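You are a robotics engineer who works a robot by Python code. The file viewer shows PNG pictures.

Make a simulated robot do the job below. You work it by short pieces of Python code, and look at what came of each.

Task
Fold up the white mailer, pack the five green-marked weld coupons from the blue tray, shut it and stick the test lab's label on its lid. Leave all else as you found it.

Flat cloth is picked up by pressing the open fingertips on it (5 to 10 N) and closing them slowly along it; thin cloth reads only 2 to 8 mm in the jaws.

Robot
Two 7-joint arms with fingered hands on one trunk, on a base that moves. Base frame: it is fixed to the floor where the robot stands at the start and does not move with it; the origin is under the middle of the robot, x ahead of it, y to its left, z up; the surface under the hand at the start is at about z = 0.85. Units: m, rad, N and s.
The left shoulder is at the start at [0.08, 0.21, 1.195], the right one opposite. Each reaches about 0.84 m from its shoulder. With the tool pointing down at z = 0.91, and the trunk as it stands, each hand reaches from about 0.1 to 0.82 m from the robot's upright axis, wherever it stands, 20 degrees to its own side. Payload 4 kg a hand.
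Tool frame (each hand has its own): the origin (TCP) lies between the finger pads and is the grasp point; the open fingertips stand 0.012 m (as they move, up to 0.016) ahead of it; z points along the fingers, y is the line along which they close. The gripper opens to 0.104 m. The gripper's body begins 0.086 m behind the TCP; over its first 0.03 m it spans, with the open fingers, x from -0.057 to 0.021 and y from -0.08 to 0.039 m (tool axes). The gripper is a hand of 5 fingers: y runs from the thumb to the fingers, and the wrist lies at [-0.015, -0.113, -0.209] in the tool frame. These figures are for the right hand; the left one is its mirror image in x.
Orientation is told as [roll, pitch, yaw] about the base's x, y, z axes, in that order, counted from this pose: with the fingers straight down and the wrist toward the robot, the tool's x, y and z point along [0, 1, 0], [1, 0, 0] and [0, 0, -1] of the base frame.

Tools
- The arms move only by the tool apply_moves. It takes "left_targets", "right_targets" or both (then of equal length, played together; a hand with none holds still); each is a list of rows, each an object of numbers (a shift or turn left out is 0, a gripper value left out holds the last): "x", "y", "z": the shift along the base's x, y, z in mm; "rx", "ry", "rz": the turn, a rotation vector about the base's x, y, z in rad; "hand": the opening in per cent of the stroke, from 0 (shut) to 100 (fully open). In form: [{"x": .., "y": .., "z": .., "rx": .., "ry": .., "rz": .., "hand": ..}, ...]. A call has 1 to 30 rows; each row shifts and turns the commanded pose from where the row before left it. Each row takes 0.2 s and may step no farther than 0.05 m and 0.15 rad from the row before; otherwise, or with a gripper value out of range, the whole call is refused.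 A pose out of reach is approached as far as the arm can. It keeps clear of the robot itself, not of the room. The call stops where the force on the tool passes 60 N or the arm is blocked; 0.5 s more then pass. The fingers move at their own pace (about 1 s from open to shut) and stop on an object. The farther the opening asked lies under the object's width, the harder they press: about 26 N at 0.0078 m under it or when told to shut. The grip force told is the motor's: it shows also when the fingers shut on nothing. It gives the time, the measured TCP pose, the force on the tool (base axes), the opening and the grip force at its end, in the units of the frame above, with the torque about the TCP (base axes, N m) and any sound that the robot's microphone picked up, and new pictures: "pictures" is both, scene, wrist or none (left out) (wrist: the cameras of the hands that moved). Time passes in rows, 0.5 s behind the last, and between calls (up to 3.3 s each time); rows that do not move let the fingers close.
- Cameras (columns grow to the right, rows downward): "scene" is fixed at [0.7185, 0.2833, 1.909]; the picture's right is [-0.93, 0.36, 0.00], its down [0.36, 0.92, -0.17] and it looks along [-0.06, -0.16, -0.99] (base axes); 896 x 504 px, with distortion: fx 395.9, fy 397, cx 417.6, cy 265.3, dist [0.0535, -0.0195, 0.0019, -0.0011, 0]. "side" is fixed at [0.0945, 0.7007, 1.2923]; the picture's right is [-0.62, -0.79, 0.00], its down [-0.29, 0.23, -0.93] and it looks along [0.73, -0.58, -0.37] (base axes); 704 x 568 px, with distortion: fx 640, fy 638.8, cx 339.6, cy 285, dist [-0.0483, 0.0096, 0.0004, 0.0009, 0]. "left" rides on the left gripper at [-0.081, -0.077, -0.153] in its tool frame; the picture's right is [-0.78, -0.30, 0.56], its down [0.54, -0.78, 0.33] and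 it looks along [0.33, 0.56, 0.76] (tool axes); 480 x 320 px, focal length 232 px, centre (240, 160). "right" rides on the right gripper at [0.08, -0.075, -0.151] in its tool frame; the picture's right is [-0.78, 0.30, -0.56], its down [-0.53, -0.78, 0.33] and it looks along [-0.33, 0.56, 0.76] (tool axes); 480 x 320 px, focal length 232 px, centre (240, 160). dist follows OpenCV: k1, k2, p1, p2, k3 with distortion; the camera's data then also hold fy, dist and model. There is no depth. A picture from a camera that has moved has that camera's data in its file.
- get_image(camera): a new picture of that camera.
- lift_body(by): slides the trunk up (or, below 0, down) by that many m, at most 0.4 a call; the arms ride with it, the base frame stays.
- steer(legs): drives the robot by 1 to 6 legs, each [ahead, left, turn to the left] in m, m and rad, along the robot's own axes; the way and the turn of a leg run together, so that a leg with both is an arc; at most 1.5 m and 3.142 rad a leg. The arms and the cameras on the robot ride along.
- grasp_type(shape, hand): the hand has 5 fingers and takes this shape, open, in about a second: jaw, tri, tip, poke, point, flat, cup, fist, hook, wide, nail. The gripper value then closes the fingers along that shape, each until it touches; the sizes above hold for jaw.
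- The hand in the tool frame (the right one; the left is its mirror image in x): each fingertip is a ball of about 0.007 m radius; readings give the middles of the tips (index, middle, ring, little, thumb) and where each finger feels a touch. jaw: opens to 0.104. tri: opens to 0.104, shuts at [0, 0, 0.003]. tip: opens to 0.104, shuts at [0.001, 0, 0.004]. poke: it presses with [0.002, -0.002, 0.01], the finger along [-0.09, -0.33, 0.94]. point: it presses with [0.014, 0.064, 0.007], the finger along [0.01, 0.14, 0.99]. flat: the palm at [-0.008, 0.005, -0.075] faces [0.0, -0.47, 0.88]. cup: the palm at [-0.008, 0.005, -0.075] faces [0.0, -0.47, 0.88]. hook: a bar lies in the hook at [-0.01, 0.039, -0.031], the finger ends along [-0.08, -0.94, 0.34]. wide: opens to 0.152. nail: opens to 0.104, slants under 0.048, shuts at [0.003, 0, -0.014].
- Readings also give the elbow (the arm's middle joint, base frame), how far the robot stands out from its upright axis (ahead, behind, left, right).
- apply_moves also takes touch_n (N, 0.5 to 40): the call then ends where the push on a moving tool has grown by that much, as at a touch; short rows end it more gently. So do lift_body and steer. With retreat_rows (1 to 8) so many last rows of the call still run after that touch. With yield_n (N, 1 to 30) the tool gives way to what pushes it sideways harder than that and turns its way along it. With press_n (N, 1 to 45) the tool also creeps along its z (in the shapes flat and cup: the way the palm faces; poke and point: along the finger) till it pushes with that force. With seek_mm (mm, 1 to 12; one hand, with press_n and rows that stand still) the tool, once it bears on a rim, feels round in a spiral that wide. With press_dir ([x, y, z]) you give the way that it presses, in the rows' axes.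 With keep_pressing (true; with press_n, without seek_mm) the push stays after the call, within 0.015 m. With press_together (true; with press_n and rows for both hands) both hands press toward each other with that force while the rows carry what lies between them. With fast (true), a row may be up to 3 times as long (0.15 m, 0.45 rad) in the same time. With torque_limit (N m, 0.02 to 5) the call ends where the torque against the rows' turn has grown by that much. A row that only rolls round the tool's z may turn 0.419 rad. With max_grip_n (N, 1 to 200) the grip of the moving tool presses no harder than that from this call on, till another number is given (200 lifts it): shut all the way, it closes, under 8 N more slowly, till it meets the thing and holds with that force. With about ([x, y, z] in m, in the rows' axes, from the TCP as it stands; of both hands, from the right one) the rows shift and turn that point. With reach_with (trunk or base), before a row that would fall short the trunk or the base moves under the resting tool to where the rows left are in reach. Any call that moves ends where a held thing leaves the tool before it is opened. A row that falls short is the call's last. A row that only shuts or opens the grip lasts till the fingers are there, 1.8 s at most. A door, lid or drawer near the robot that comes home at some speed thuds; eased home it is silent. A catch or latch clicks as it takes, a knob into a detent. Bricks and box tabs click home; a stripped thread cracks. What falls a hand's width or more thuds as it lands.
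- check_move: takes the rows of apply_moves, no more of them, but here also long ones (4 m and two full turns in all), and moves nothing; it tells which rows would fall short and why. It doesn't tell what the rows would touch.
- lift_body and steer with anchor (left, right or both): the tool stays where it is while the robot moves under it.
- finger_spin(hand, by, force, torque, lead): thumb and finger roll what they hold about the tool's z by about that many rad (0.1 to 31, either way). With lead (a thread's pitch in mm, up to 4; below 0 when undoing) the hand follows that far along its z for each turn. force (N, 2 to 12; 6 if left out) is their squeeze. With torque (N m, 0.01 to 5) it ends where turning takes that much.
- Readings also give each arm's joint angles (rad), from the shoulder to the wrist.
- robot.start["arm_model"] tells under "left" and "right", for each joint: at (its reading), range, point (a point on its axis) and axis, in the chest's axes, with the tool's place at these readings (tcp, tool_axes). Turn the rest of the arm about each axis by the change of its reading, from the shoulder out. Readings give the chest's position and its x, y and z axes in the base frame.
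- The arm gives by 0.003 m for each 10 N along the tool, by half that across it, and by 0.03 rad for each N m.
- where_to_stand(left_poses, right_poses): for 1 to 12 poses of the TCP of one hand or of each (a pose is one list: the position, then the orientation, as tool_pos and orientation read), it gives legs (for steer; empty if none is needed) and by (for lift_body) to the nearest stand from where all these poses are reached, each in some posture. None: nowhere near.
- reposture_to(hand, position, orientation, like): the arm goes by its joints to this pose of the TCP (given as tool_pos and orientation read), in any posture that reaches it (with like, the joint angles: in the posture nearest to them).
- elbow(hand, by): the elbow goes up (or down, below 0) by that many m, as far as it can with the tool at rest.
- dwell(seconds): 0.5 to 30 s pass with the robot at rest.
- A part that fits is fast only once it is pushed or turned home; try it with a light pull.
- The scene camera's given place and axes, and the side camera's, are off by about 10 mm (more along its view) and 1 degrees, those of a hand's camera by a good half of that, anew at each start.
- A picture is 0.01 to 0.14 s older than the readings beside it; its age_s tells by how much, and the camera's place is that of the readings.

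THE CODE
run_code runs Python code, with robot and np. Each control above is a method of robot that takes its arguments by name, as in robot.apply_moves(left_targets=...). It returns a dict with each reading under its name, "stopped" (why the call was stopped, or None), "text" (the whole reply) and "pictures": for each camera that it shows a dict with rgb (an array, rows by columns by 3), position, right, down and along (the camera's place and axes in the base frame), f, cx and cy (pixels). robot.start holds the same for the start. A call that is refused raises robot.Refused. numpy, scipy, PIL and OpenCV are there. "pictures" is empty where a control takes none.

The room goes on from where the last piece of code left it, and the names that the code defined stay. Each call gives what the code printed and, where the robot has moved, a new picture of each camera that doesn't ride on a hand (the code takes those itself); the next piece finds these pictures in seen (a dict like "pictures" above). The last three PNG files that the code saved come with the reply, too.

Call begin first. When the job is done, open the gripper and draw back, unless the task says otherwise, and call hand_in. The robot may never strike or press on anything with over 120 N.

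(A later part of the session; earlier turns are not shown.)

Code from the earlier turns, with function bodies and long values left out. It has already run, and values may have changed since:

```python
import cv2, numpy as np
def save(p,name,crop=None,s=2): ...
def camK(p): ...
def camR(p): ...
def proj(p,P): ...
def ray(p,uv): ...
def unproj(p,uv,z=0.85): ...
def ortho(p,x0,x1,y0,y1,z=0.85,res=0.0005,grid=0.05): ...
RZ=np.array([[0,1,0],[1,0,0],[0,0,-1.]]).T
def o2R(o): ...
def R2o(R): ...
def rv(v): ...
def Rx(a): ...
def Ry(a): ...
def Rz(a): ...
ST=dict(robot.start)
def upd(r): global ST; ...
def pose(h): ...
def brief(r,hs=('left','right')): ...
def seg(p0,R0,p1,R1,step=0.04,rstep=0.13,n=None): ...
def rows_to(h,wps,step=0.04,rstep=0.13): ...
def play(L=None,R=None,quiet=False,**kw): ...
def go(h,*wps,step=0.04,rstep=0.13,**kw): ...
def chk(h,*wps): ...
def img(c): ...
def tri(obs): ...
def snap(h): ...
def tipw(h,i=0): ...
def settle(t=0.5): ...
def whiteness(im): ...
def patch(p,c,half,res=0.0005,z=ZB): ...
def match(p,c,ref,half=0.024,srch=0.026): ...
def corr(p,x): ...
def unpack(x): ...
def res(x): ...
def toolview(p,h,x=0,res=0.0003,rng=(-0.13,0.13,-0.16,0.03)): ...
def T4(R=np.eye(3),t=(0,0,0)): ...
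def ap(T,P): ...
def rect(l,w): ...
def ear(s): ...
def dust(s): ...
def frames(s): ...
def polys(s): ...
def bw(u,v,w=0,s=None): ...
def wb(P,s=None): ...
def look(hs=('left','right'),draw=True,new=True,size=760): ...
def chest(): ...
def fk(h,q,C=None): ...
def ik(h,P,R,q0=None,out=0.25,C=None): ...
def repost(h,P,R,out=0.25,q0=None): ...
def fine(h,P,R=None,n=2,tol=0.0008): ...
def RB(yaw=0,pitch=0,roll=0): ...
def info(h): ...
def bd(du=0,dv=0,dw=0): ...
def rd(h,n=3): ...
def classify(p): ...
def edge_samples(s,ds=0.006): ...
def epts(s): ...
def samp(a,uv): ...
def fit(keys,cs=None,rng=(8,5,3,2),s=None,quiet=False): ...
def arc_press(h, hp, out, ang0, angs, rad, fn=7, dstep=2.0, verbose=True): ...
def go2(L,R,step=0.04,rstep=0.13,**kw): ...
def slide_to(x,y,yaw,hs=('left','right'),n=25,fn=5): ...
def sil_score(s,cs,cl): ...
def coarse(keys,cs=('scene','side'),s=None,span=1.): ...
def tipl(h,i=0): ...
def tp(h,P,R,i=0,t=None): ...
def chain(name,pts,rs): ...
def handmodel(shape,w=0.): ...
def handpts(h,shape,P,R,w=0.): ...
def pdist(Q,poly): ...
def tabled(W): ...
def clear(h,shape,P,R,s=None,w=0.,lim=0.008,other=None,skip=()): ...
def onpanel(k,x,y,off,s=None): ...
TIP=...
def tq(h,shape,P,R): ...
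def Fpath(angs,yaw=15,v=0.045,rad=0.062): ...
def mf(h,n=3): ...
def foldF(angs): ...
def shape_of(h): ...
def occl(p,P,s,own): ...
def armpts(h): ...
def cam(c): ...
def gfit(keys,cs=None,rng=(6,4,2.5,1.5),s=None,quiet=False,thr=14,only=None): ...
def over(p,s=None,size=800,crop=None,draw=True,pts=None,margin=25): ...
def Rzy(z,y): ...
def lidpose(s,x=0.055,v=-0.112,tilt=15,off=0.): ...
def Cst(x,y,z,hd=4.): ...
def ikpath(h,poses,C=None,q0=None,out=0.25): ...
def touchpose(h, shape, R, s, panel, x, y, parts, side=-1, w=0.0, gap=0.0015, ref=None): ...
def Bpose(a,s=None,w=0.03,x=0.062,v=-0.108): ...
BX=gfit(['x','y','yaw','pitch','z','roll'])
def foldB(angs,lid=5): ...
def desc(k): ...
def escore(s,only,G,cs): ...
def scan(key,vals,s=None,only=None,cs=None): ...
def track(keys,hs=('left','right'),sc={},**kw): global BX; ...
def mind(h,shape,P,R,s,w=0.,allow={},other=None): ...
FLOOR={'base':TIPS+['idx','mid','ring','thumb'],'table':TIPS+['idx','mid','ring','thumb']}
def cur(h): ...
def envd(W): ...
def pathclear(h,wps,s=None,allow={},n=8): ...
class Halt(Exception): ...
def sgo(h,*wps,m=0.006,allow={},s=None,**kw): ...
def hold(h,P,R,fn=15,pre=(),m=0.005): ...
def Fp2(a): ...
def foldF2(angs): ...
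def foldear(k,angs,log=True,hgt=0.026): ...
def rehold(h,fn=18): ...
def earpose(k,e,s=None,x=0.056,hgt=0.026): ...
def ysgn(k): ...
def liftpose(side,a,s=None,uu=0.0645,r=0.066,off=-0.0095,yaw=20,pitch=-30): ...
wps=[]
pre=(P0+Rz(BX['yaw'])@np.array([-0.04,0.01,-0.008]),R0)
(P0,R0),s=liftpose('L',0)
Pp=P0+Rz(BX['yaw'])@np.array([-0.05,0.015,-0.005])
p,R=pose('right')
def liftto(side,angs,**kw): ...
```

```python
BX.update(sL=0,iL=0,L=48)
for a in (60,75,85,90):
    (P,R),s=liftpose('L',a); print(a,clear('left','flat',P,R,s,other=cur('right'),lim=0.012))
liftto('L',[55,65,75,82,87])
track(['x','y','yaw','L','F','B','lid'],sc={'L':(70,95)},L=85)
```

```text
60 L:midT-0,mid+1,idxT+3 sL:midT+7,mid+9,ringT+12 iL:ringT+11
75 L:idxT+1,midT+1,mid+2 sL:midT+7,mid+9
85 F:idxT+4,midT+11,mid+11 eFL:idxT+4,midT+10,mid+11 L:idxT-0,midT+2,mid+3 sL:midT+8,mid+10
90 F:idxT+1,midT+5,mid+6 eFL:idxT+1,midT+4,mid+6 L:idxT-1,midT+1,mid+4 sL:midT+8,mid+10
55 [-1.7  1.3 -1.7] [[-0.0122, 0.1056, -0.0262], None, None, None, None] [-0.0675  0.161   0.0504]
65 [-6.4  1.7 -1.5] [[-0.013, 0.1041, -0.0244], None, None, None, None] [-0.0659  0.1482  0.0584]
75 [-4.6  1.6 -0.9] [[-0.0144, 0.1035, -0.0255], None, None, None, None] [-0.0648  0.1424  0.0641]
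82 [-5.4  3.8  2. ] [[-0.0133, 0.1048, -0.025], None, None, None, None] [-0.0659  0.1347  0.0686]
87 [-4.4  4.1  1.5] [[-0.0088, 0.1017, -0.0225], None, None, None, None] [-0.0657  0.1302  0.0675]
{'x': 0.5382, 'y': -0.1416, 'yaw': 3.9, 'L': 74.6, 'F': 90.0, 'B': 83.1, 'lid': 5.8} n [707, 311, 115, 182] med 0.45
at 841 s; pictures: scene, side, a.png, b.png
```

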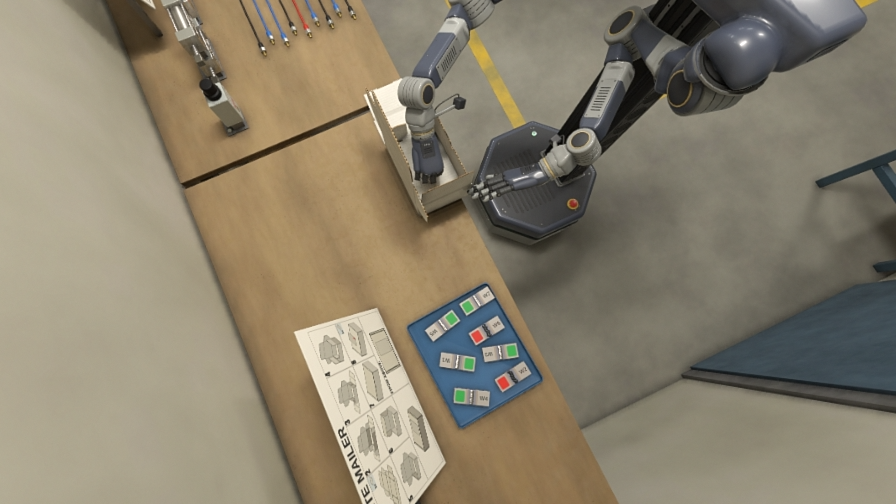

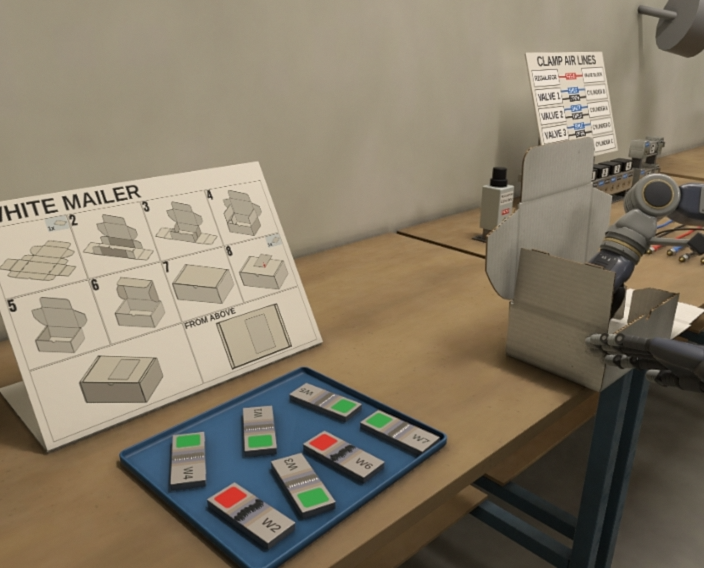

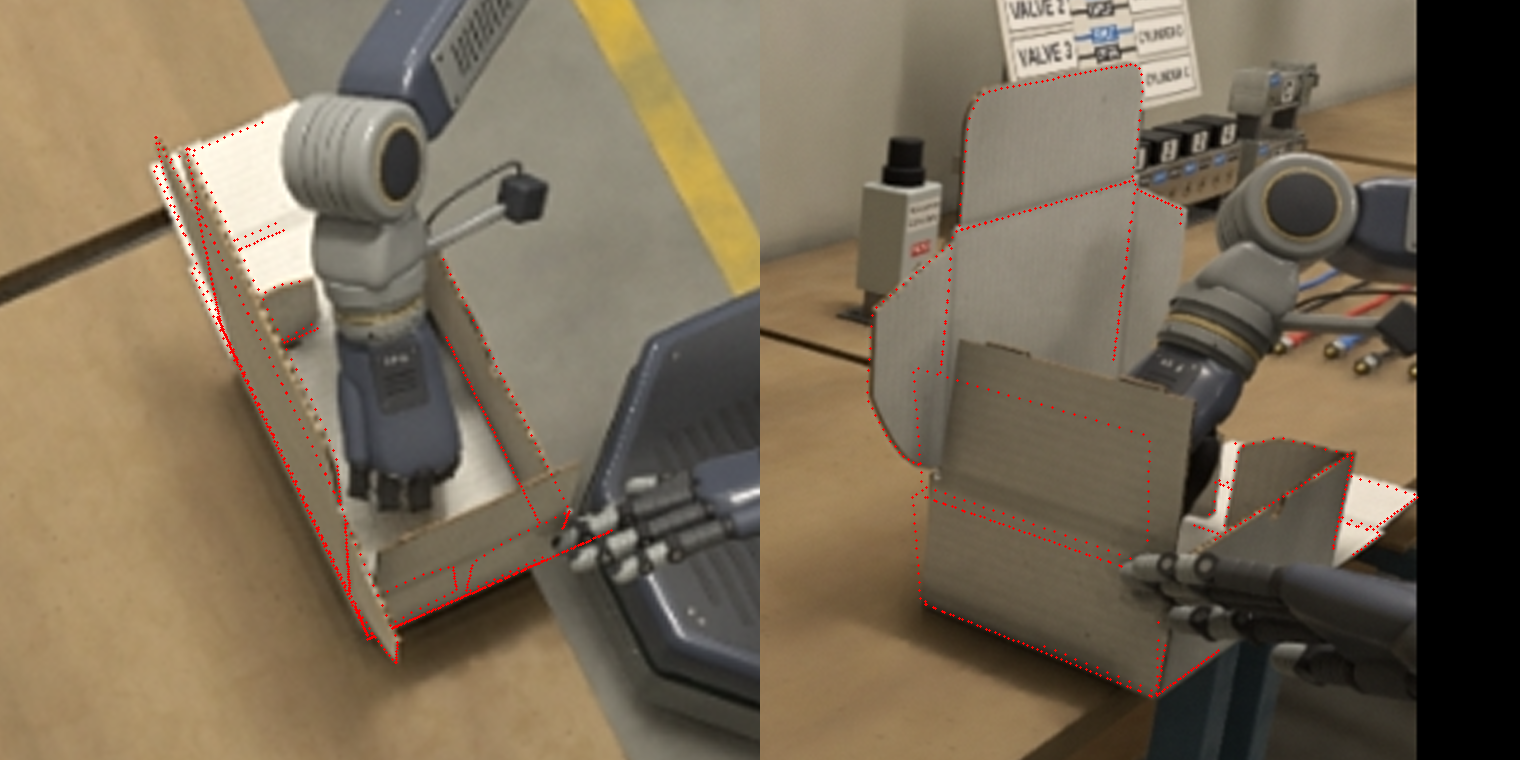

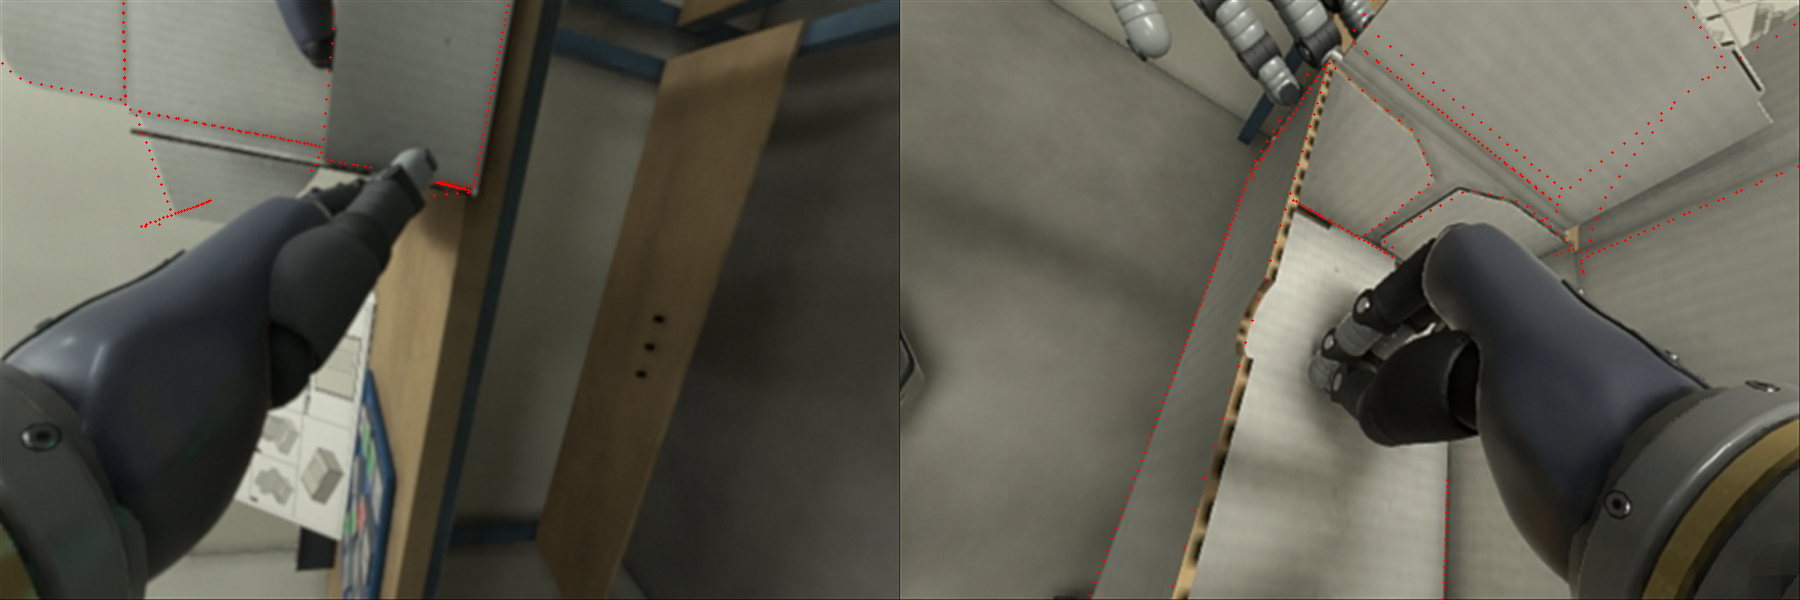

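```python
BX.update(L=90,B=86,lid=3,sL=0,iL=0); BX=gfit(['L','iL'],rng=(6,4,2.5,1.5))
BX.update(sL=0,iL=0)
liftto('L',[70,55,42],uu=0.067)
p,R=pose('left'); go('left',(p+Rz(BX['yaw'])@np.array([-0.05,0.03,0]),None),quiet=True)
track(['x','y','yaw','L','F','B','lid'],sc={'L':(40,75)},L=55)
```

```text
{'L': 89.1, 'iL': 2.3} n [579, 349, 254, 227] med 0.5
70 [ 0.2 -0.2  0.3] [[-0.0075, 0.1041, -0.0241], [0.0064, 0.1103, -0.0254], None, None, None] [-0.0636  0.1437  0.0576]
55 [0.4 0.  0.1] None [-0.0711  0.1625  0.0509]
42 [ 0.  -0.1 -0.1] None [-0.065   0.1704  0.0356]
{'x': 0.5378, 'y': -0.1404, 'yaw': 3.8, 'L': 64.2, 'F': 89.9, 'B': 83.0, 'lid': 6.2} n [803, 396, 162, 209] med 0.5
at 848 s; pictures: scene, side, a.png, b.png
```

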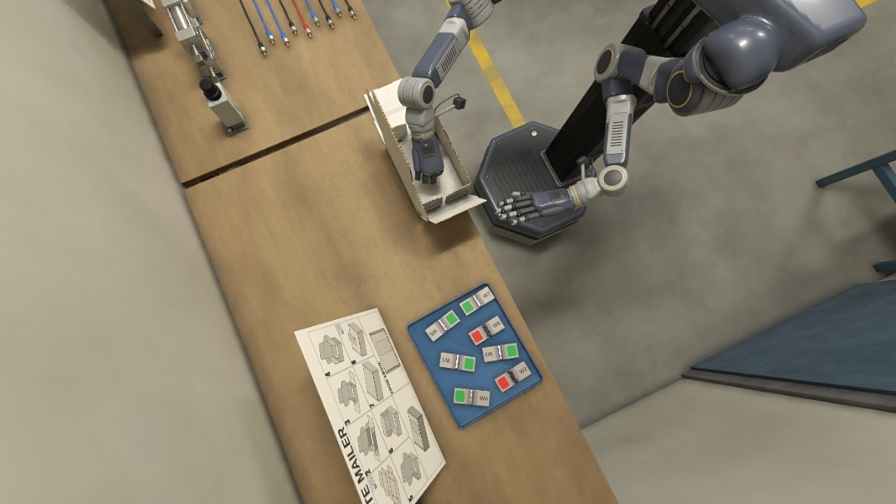

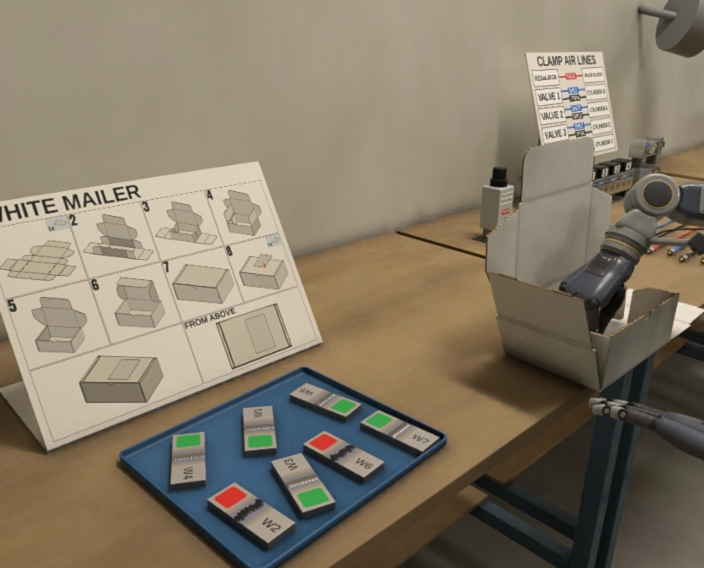

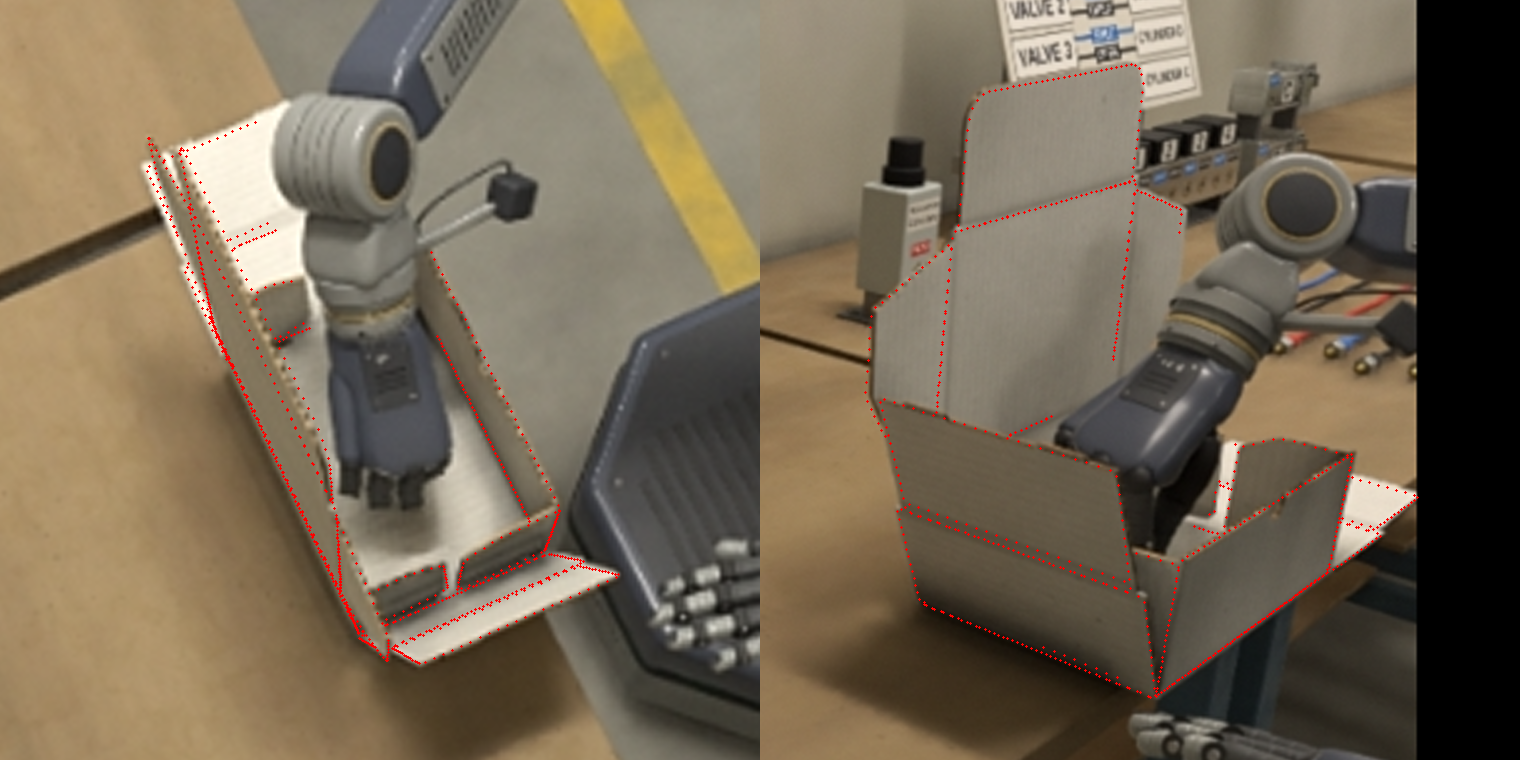

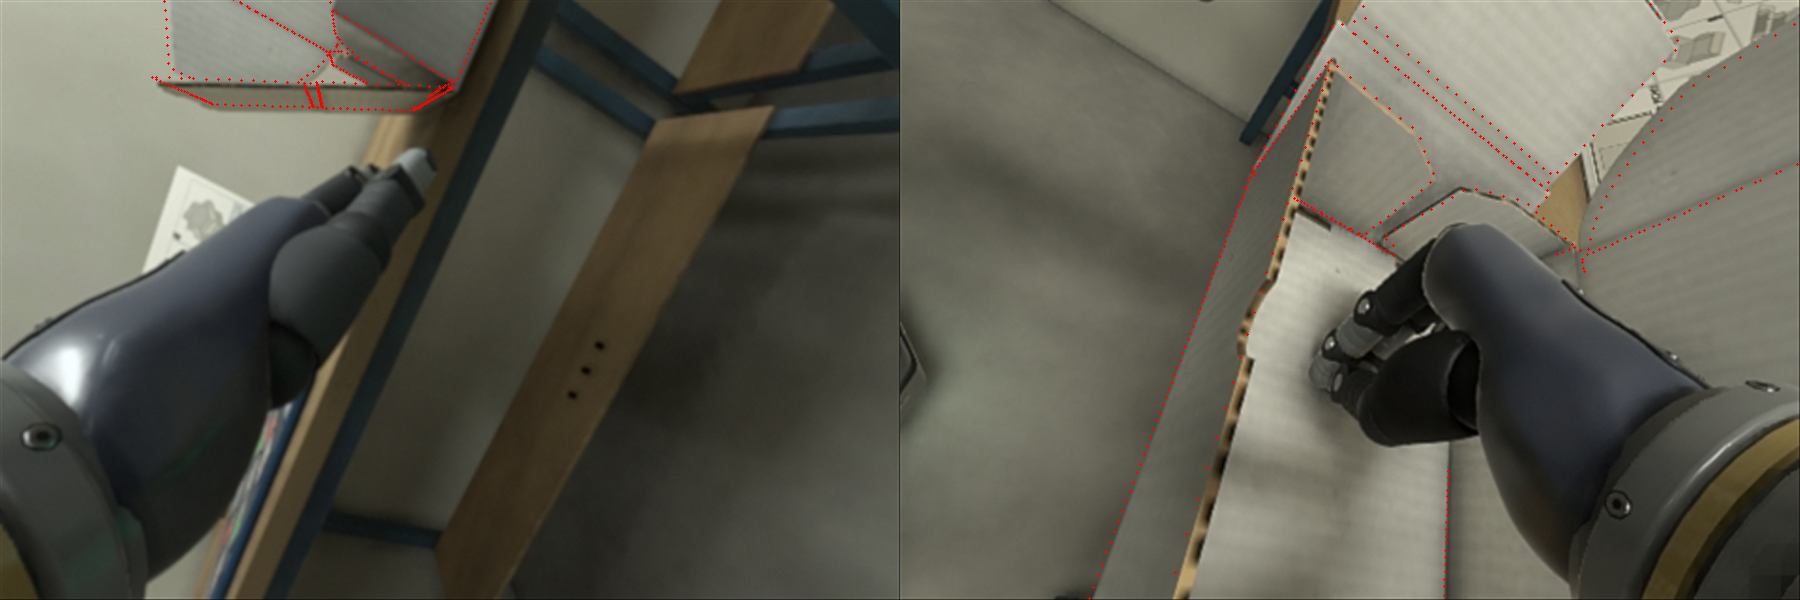

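```python
def rollpose(side,th,La=90,s=None,uu=-0.012,yawoff=0,squeeze=0.):
    sg=1 if side=='L' else -1; h='left' if side=='L' else 'right'
    s=dict(s or BX,**{side:La,'s'+side:th/2,'i'+side:th/2})
    rf=np.interp(th,[0,110,180],[0.062,0.062,0.055]); wt=np.interp(th,[60,110,180],[0.045,0.04,0.027])
    f=wb(onpanel('i'+side,rf,0,-0.0085,s)); t=wb(onpanel(side,wt,0,-0.0085,s))
    f=np.array([sg*f[1],f[2]]); t=np.array([sg*t[1],t[2]])
    d=f-t; D=np.linalg.norm(d); pit=np.degrees(np.arctan2(d[1],-d[0]))
    if th<75:
        pit=min(pit,44); w=0.104 if th<50 else np.interp(th,[50,75],[0.104,D-0.015])
    else: w=D-0.015
    w=float(np.clip(w-squeeze,0,0.104))
    R=RB(-sg*90+sg*yawoff,-pit)
    ft=np.array([0,0.007+w/2,0.005])
    return bw(uu,sg*f[0],f[1])-R@ft,R,w,s,pit
seq=[(0,64),(0,77),(0,90),(20,90),(40,90),(55,90),(70,90),(85,90),(100,90),(120,90),(140,90),(160,90),(170,90),(180,90)]
HRfar=(bw(-0.008,-0.06,0.013),RB(80,0))
oth=('right','jaw',*HRfar,0.)
wps=[]
for th,La in seq:
    P,R,w,s,pit=rollpose('L',th,La); wps.append((P,R))
    print(th,La,np.round(wb(P),3),'w %.3f pit %.0f'%(w,pit),clear('left','jaw',P,R,s,w,other=oth,lim=0.006), 'env %.3f'%(envd(handpts('left','jaw',P,R,w)[1])-handpts('left','jaw',P,R,w)[2]).min())
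print(robot.where_to_stand(left_poses=[list(map(float,P))+list(map(float,R2o(R))) for P,R in wps[::2]],right_poses=[list(map(float,HRfar[0]))+list(map(float,R2o(HRfar[1])))]))
for P,R in wps[::2]:
    q,e,el=ik('left',P,R); print(np.round(q,2),round(e,2),np.round(el,2))
```

```text
0 64 [-0.012  0.235  0.096] w 0.104 pit 44 iL:mid+3,idxT+3,midT+3 env 0.071
0 77 [-0.012  0.204  0.109] w 0.104 pit 44 iL:idxT+3,midT+3,ringT+4 env 0.104
0 90 [-0.012  0.17   0.115] w 0.104 pit 44 iL:idxT+3,midT+3,ringT+5 env 0.119
20 90 [-0.012  0.147  0.114] w 0.104 pit 44 iL:idxT+2,midT+2,ringT+5 env 0.118
40 90 [-0.012  0.126  0.106] w 0.104 pit 44 iL:idxT+2,midT+2,ringT+6 env 0.109
55 90 [-0.012  0.111  0.096] w 0.101 pit 44 iL:idxT+1,midT+1,ringT+5 env 0.100
70 90 [-0.012  0.096  0.086] w 0.089 pit 44 iL:idxT+1,midT+1,ringT+5 env 0.093
85 90 [-0.012  0.089  0.077] w 0.080 pit 38 eFL:thumbT+2 L:thumbT-0 iL:idxT+0,midT+0,ringT+4 env 0.110
100 90 [-0.012  0.088  0.069] w 0.073 pit 29 eFL:thumbT+1 L:thumbT-1 iL:idxT+0,midT+0,ringT+4 env 0.139
120 90 [-0.012  0.089  0.057] w 0.061 pit 18 eFL:thumbT+0 L:thumbT-1 iL:idxT-0,midT-0,ringT+3 env 0.170
140 90 [-0.012  0.094  0.046] w 0.046 pit 9 eFL:thumbT-0 L:thumbT-2,thumb+5 iL:idxT-1,midT-1,ringT+2 env 0.191
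160 90 [-0.012  0.102  0.038] w 0.028 pit 2 eFL:thumbT-1,thumb+5 L:thumbT-2,thumb+3 iL:idxT-1,midT-1,ringT+1 env 0.204
170 90 [-0.012  0.106  0.035] w 0.019 pit -1 eFL:thumbT-1,thumb+4 L:thumbT-3,thumb+2 iL:idxT-1,midT-1,ringT+0 env 0.206
180 90 [-0.012  0.111  0.033] w 0.010 pit -1 eFL:thumbT-1,thumb+4,idxT+4 eBL:ringT+4,midT+5 L:thumbT-3,thumb+2 iL:midT-1,idxT-1,ringT-0 env 0.202
{'stopped': None, 'text': 'legs: [[0.075, 0.075, 0.0]]\nby: 0.0', 'legs': [[0.075, 0.075, 0.0]], 'by': 0.0, 'pictures': {}}
[ 0.65  1.15 -1.19  0.34  2.4  -1.83 -1.9 ] 0.01 [0.23 0.23 1.09]
[ 0.66  1.02 -0.97  0.67  2.19 -1.67 -1.69] 0.0 [0.22 0.22 1.05]
[ 0.63  0.98 -1.02  0.76  2.2  -1.56 -1.67] 0.0 [0.22 0.21 1.04]
[ 0.58  0.95 -1.05  0.75  2.21 -1.49 -1.7 ] 0.0 [0.22 0.19 1.04]
[ 0.57  0.96 -1.03  0.9   1.93 -1.41 -1.53] 0.0 [0.22 0.19 1.04]
[ 0.5   0.98 -1.    1.    1.55 -1.42 -1.3 ] 0.0 [0.24 0.18 1.04]
[ 0.45  0.99 -0.99  1.03  1.38 -1.46 -1.22] 0.0 [0.25 0.17 1.05]
at 848 s; pictures: scene, side
```

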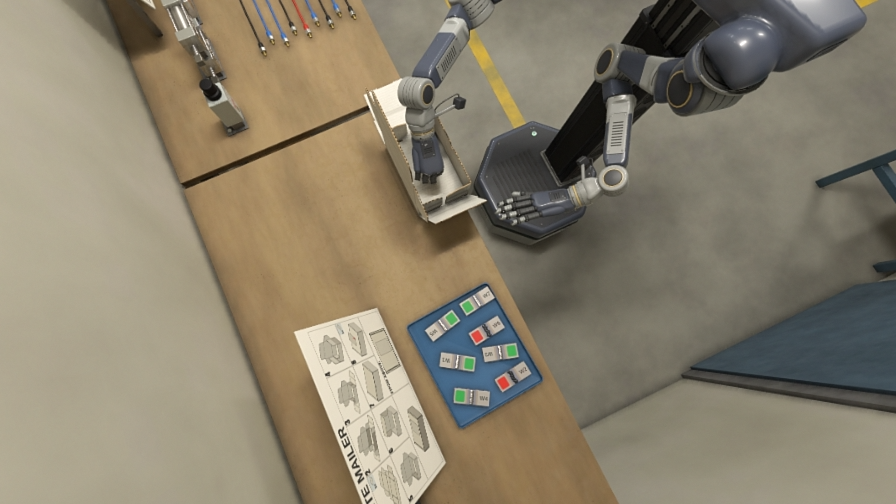

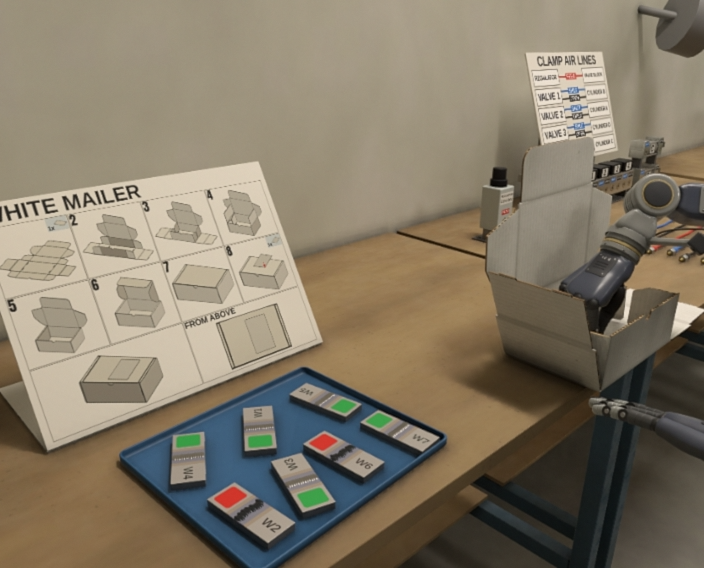

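```python
p,R=pose('left'); print(p)
sgo('left',(p+[-0.02,0.08,0.05],None),([0.36,0.2,1.03],RB(-45,-20)))
upd(robot.grasp_type(shape='jaw',hand='left'))
repost('left',[0.38,0.22,1.05],RB(-60,-30))
p,R=pose('right'); go('right',(p+[0,0,0.014],None),quiet=True)
sgo('right',(bw(-0.008,-0.06,0.028),RB(80,0)),allow=FLOOR)
r=upd(robot.steer(legs=[[0.115,0.03,0]],anchor='right')); brief(r); print([l for l in r['text'].split('\n') if l.startswith(('robot x','chest'))])
print(r['left_joint angles'],r['right_joint angles'],r['right_elbow'])
```

```text
[0.324  0.0916 0.8302]
left ok (0.0721, 'L:midT', 0, 0.12) elbow [0.08 0.2  0.97] [1.271, 0.663, -0.459, 1.751, 1.419, -1.857, -0.85]
ik [ 1.41  0.93 -0.82  1.4   1.9  -1.71 -1.14] 0.0 [0.049 0.27  1.029]
t=853.5 stop=None
 l p=[0.3796, 0.2197, 1.0502] o=[0.1, -30.0, -56.4] F=[-0.5, -0.3, -0.6] w=0.1027 g=0.1
  > right_still pressing with: 22
[1.541, 1.077, -1.1, 1.401, 2.112, -1.557, -1.216] [0.0191, 0.2959, 1.072]
right ok (0.0188, 'eFR:thumb', 0, 1.0) elbow [ 0.29 -0.48  1.04] [0.435, 0.939, -1.037, 1.145, 1.295, -1.304, -0.96]
t=859.0 stop=None
 l p=[0.4975, 0.2573, 1.0492] o=[0.0, -30.0, -56.4] F=[-1.0, 0.3, -0.1] w=0.1027 g=0.0
 r p=[0.5356, -0.2039, 0.878] o=[-0.2, 0.1, 83.9] F=[0.6, -0.1, 0.1] w=0.0 g=26.4
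['robot x, y, heading: [0.0942, -0.1425, 0.073]', 'chest position: [0.0992, -0.1407, 1.2204]', 'chest axes: [[0.9977, 0.0677, -0.0025], [-0.0677, 0.9977, -0.0011], [0.0024, 0.0013, 1.0]]']
[1.546, 1.075, -1.1, 1.407, 2.112, -1.557, -1.216] [0.822, 0.675, -1.197, 1.672, 1.143, -1.447, -0.838] [0.3095, -0.4846, 0.9823]
at 859 s; pictures: scene, side
```

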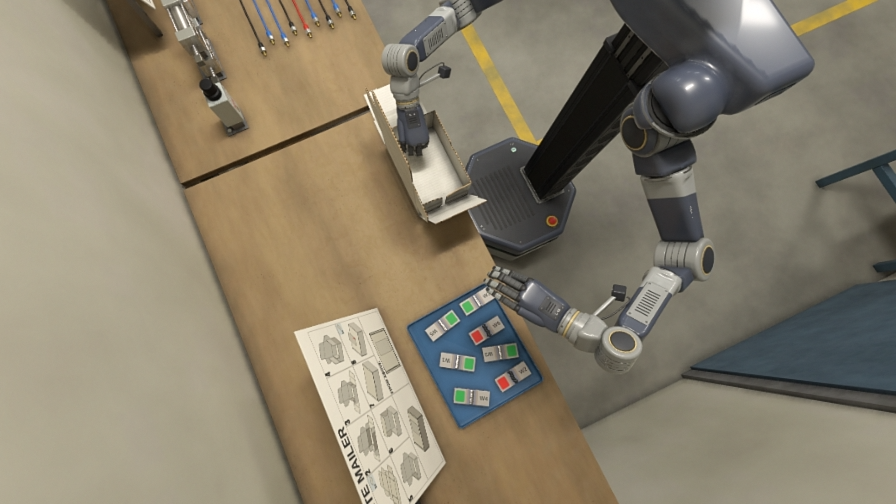

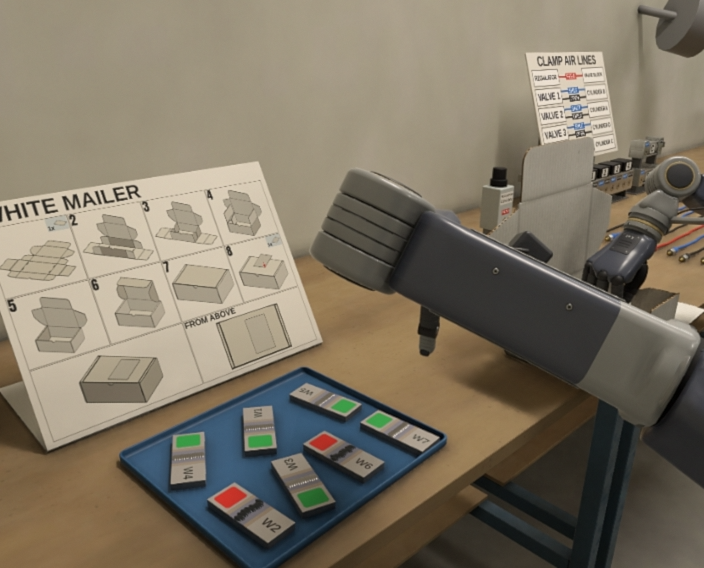

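```python
rehold('right',22)
P,R,w,s,pit=rollpose('L',0,64)
Pp=P+Rz(BX['yaw'])@np.array([0,0.025,0.0])
print(chk('left',(Pp+[0,0.02,0.04],R),(Pp,R),*[rollpose('L',th,La)[:2] for th,La in seq]))
sgo('left',(Pp+[0,0.02,0.04],R),(Pp,R))
fine('left',Pp,R); info('left')
track(['x','y','yaw','L','F','B','lid'])
```

```text
right tcp(box) [-0.0059 -0.06    0.014 ] tips [[-0.012, -0.0582, 0.0112], [0.0051, -0.0588, 0.0112], [-0.003, -0.0585, 0.0135]] F [-0.3, 1.6, 21.1]
every row is in reach
left fingertips at the last pose, as now bent (base frame): [[0.516, -0.089, 0.88], [0.533, -0.089, 0.879], [0.55, -0.089, 0.882], [0.565, -0.086, 0.902], [0.514, 0.029, 0.883]]
left ok (0.0259, 'iL:idxT', 1, 1.0) elbow [0.21 0.29 1.02] [1.18, 0.845, -1.203, 1.14, 2.176, -1.733, -1.632]
left tcp(box) [-0.0124  0.2602  0.0953] tips [[-0.0188, 0.217, 0.1328], [-0.0014, 0.2152, 0.1335], [-0.0118, 0.3022, 0.0522]] F [-0.9, -0.1, -0.1]
{'x': 0.5369, 'y': -0.1405, 'yaw': 4.0, 'L': 64.4, 'F': 91.6, 'B': 80.6, 'lid': 9.1} n [706, 269, 236, 318] med 0.4
at 871 s; pictures: scene, side, a.png, b.png
```

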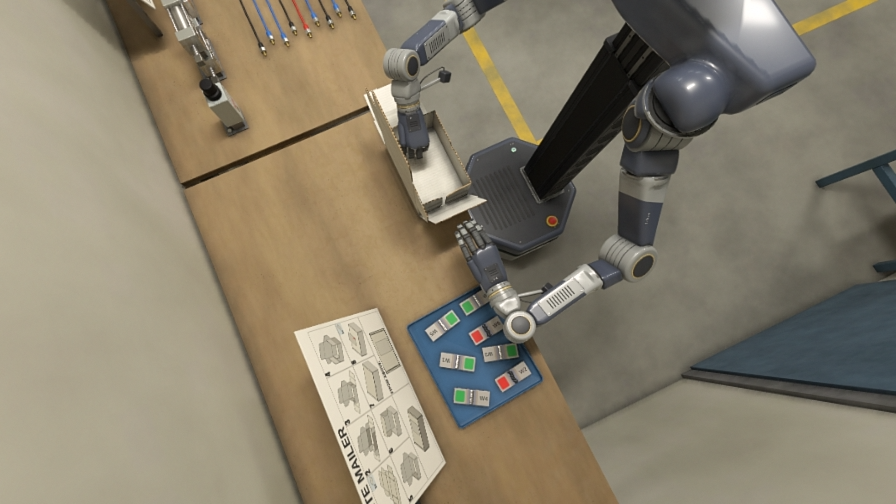

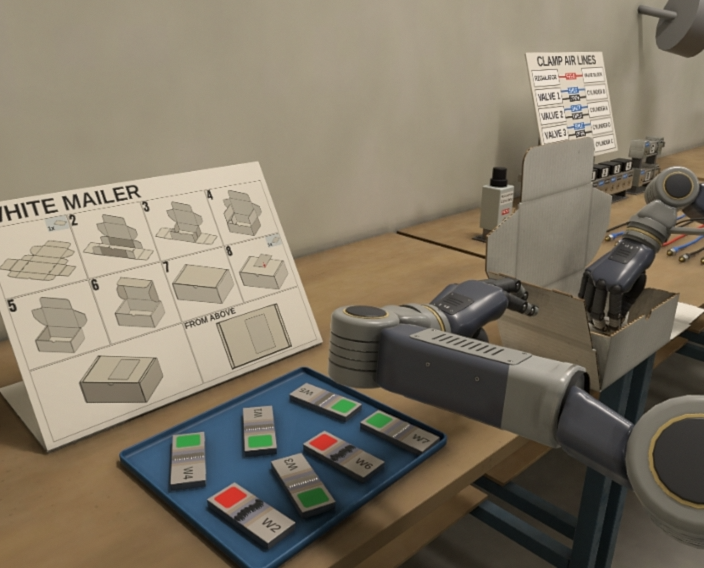

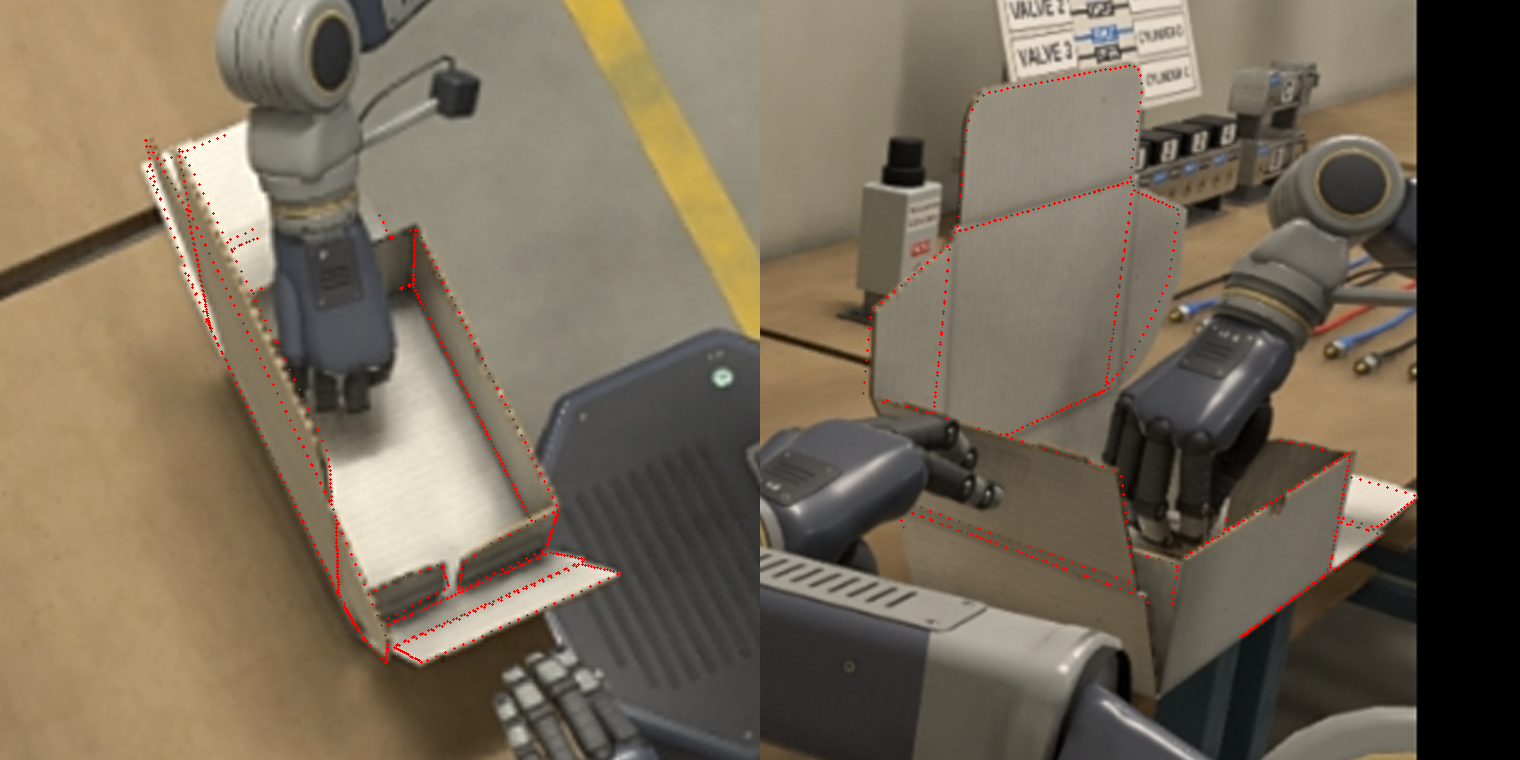

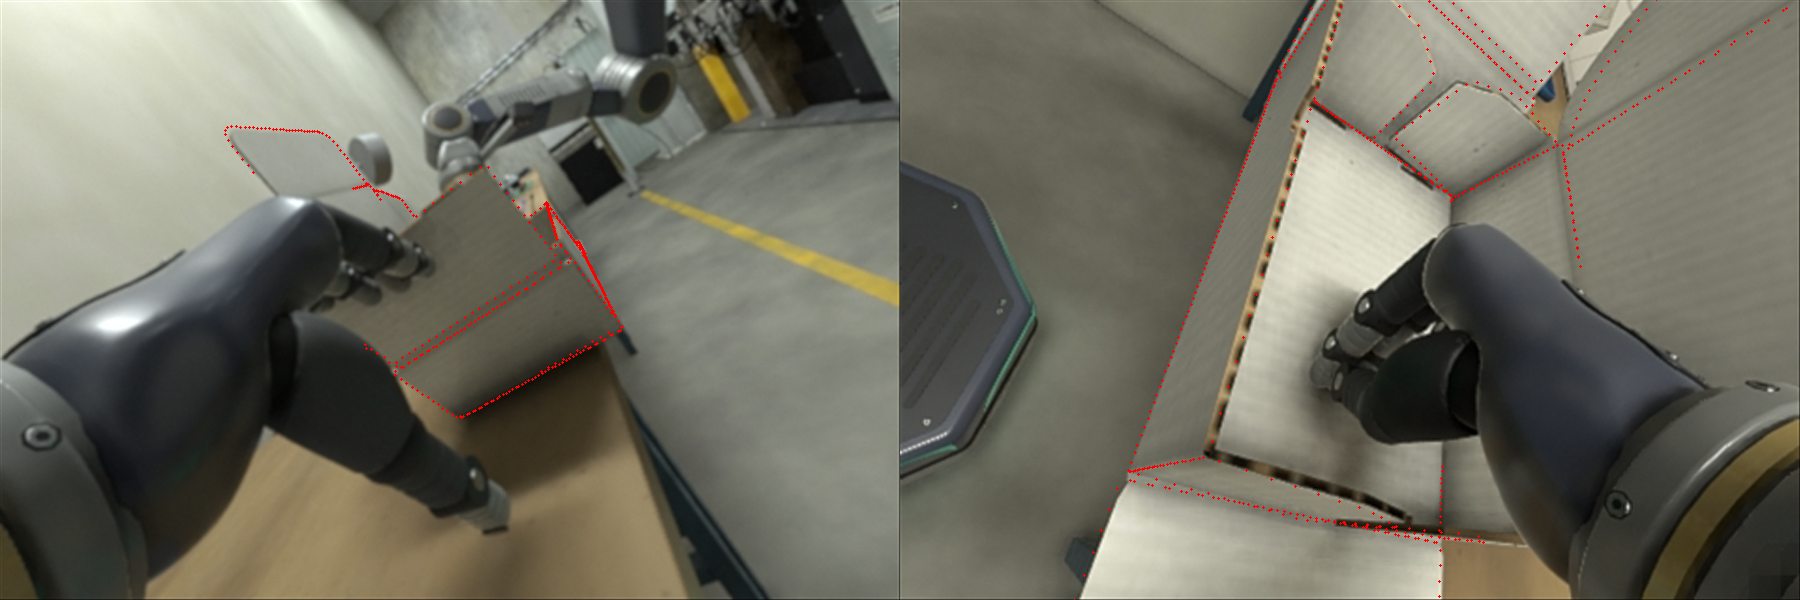

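```python
BX.update(B=86,lid=3)
def rollto(side,steps,flim=14,**kw):
    h='left' if side=='L' else 'right'
    for st in steps:
        th,La=st if isinstance(st,tuple) else (st,90)
        P,R,w,s,pit=rollpose(side,th,La,**kw)
        p0,R0=pose(h); rows=[{k:float(v) for k,v in q.items()} for q in seg(p0,R0,P,R,0.005,0.04)]
        w0=HW.get(h,0.104); n=len(rows); last=w0
        for i,q in enumerate(rows):
            wi=w0+(w-w0)*(i+1)/n
            if abs(wi-last)>=0.0032: q['hand']=float(np.clip(wi/0.104*100,0,100)); last=wi
        HW[h]=last
        r=play(**{h[0].upper():rows},quiet=True)
        snd=[l for l in r['text'].split('\n') if 'sound' in l.lower() or 'click' in l.lower()]
        F,t=mf(h); print(th,La,'F',np.round(F,1),'w %.4f g %.1f'%(ST[h+'_width'],ST[h+'_grasp_force']),['-' if x is None else 'T' for x in t] if t else None,'mid',np.round(wb(tipw(h,1)),4),'th',np.round(wb(tipw(h,4)),4),snd)
        if r['stopped'] or np.linalg.norm(F)>flim: print('HALT'); break
HW={}
rollto('L',[(0,66),(0,78),(0,90),20,40,55,70])
track(['L','iL','sL'],L=90,sL=35,iL=35)
```

```text
0 66 F [-0.1 -0.2 -0.1] w 0.1027 g 0.0 None mid [-0.0012  0.1854  0.1365] th [-0.0113  0.2725  0.0552] []
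0 78 F [0.1 0.1 0.2] w 0.1028 g 0.2 None mid [-0.0007  0.1544  0.1485] th [-0.0108  0.2415  0.0672] []
0 90 F [ 0.4  0.4 -0.4] w 0.1030 g 0.1 ['-', 'T', '-', '-', '-'] mid [-0.0014  0.127   0.154 ] th [-0.0134  0.2141  0.0725] []
20 90 F [-0.1  1.3 -0.5] w 0.1029 g 0.0 ['-', 'T', '-', '-', '-'] mid [-0.0031  0.1021  0.1511] th [-0.0148  0.1885  0.0696] []
40 90 F [-0.4  1.6  1.1] w 0.1029 g 0.1 ['-', 'T', '-', '-', '-'] mid [-0.0007  0.0804  0.1447] th [-0.0129  0.1677  0.0616] []
55 90 F [-0.3  1.4  0.7] w 0.1030 g 0.1 ['-', 'T', '-', '-', '-'] mid [-0.0007  0.0669  0.1339] th [-0.014   0.1533  0.0518] []
t=885.7 stop=stopped in row 2 (left hand): the held thing left the tool; the commanded pose is now the measured one
 l p=[0.5202, -0.0469, 0.9363] o=[-0.3, -43.7, -86.0] F=[-0.5, 1.0, 1.5] w=0.0953 g=5.0
  > left_mean force: [-0.03, 1.84, 1.19]
  > left_touch: [[-0.0058, 0.0407, 0.0131], -, -, -, [-0.0005, -0.0378, 0.01]]
  > right_mean force: [-0.46, 1.93, 22.05]
  > right_still pressing with: 22
  > left joints allow a turn about the tool's z of: [1.92, -3.84]
  > stopped in row 2 (left hand): the held thing left the tool; the commanded pose is now the measured one
70 90 F [0.1 1.8 1.2] w 0.0953 g 5.0 ['T', '-', '-', '-', 'T'] mid [0.0004 0.0557 0.1186] th [-0.0095  0.1211  0.0525] []
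{'L': 92.4, 'iL': -7.0, 'sL': 72.8} n [551, 220, 260, 433] med 0.49
at 886 s; pictures: scene, side, a.png, b.png
```

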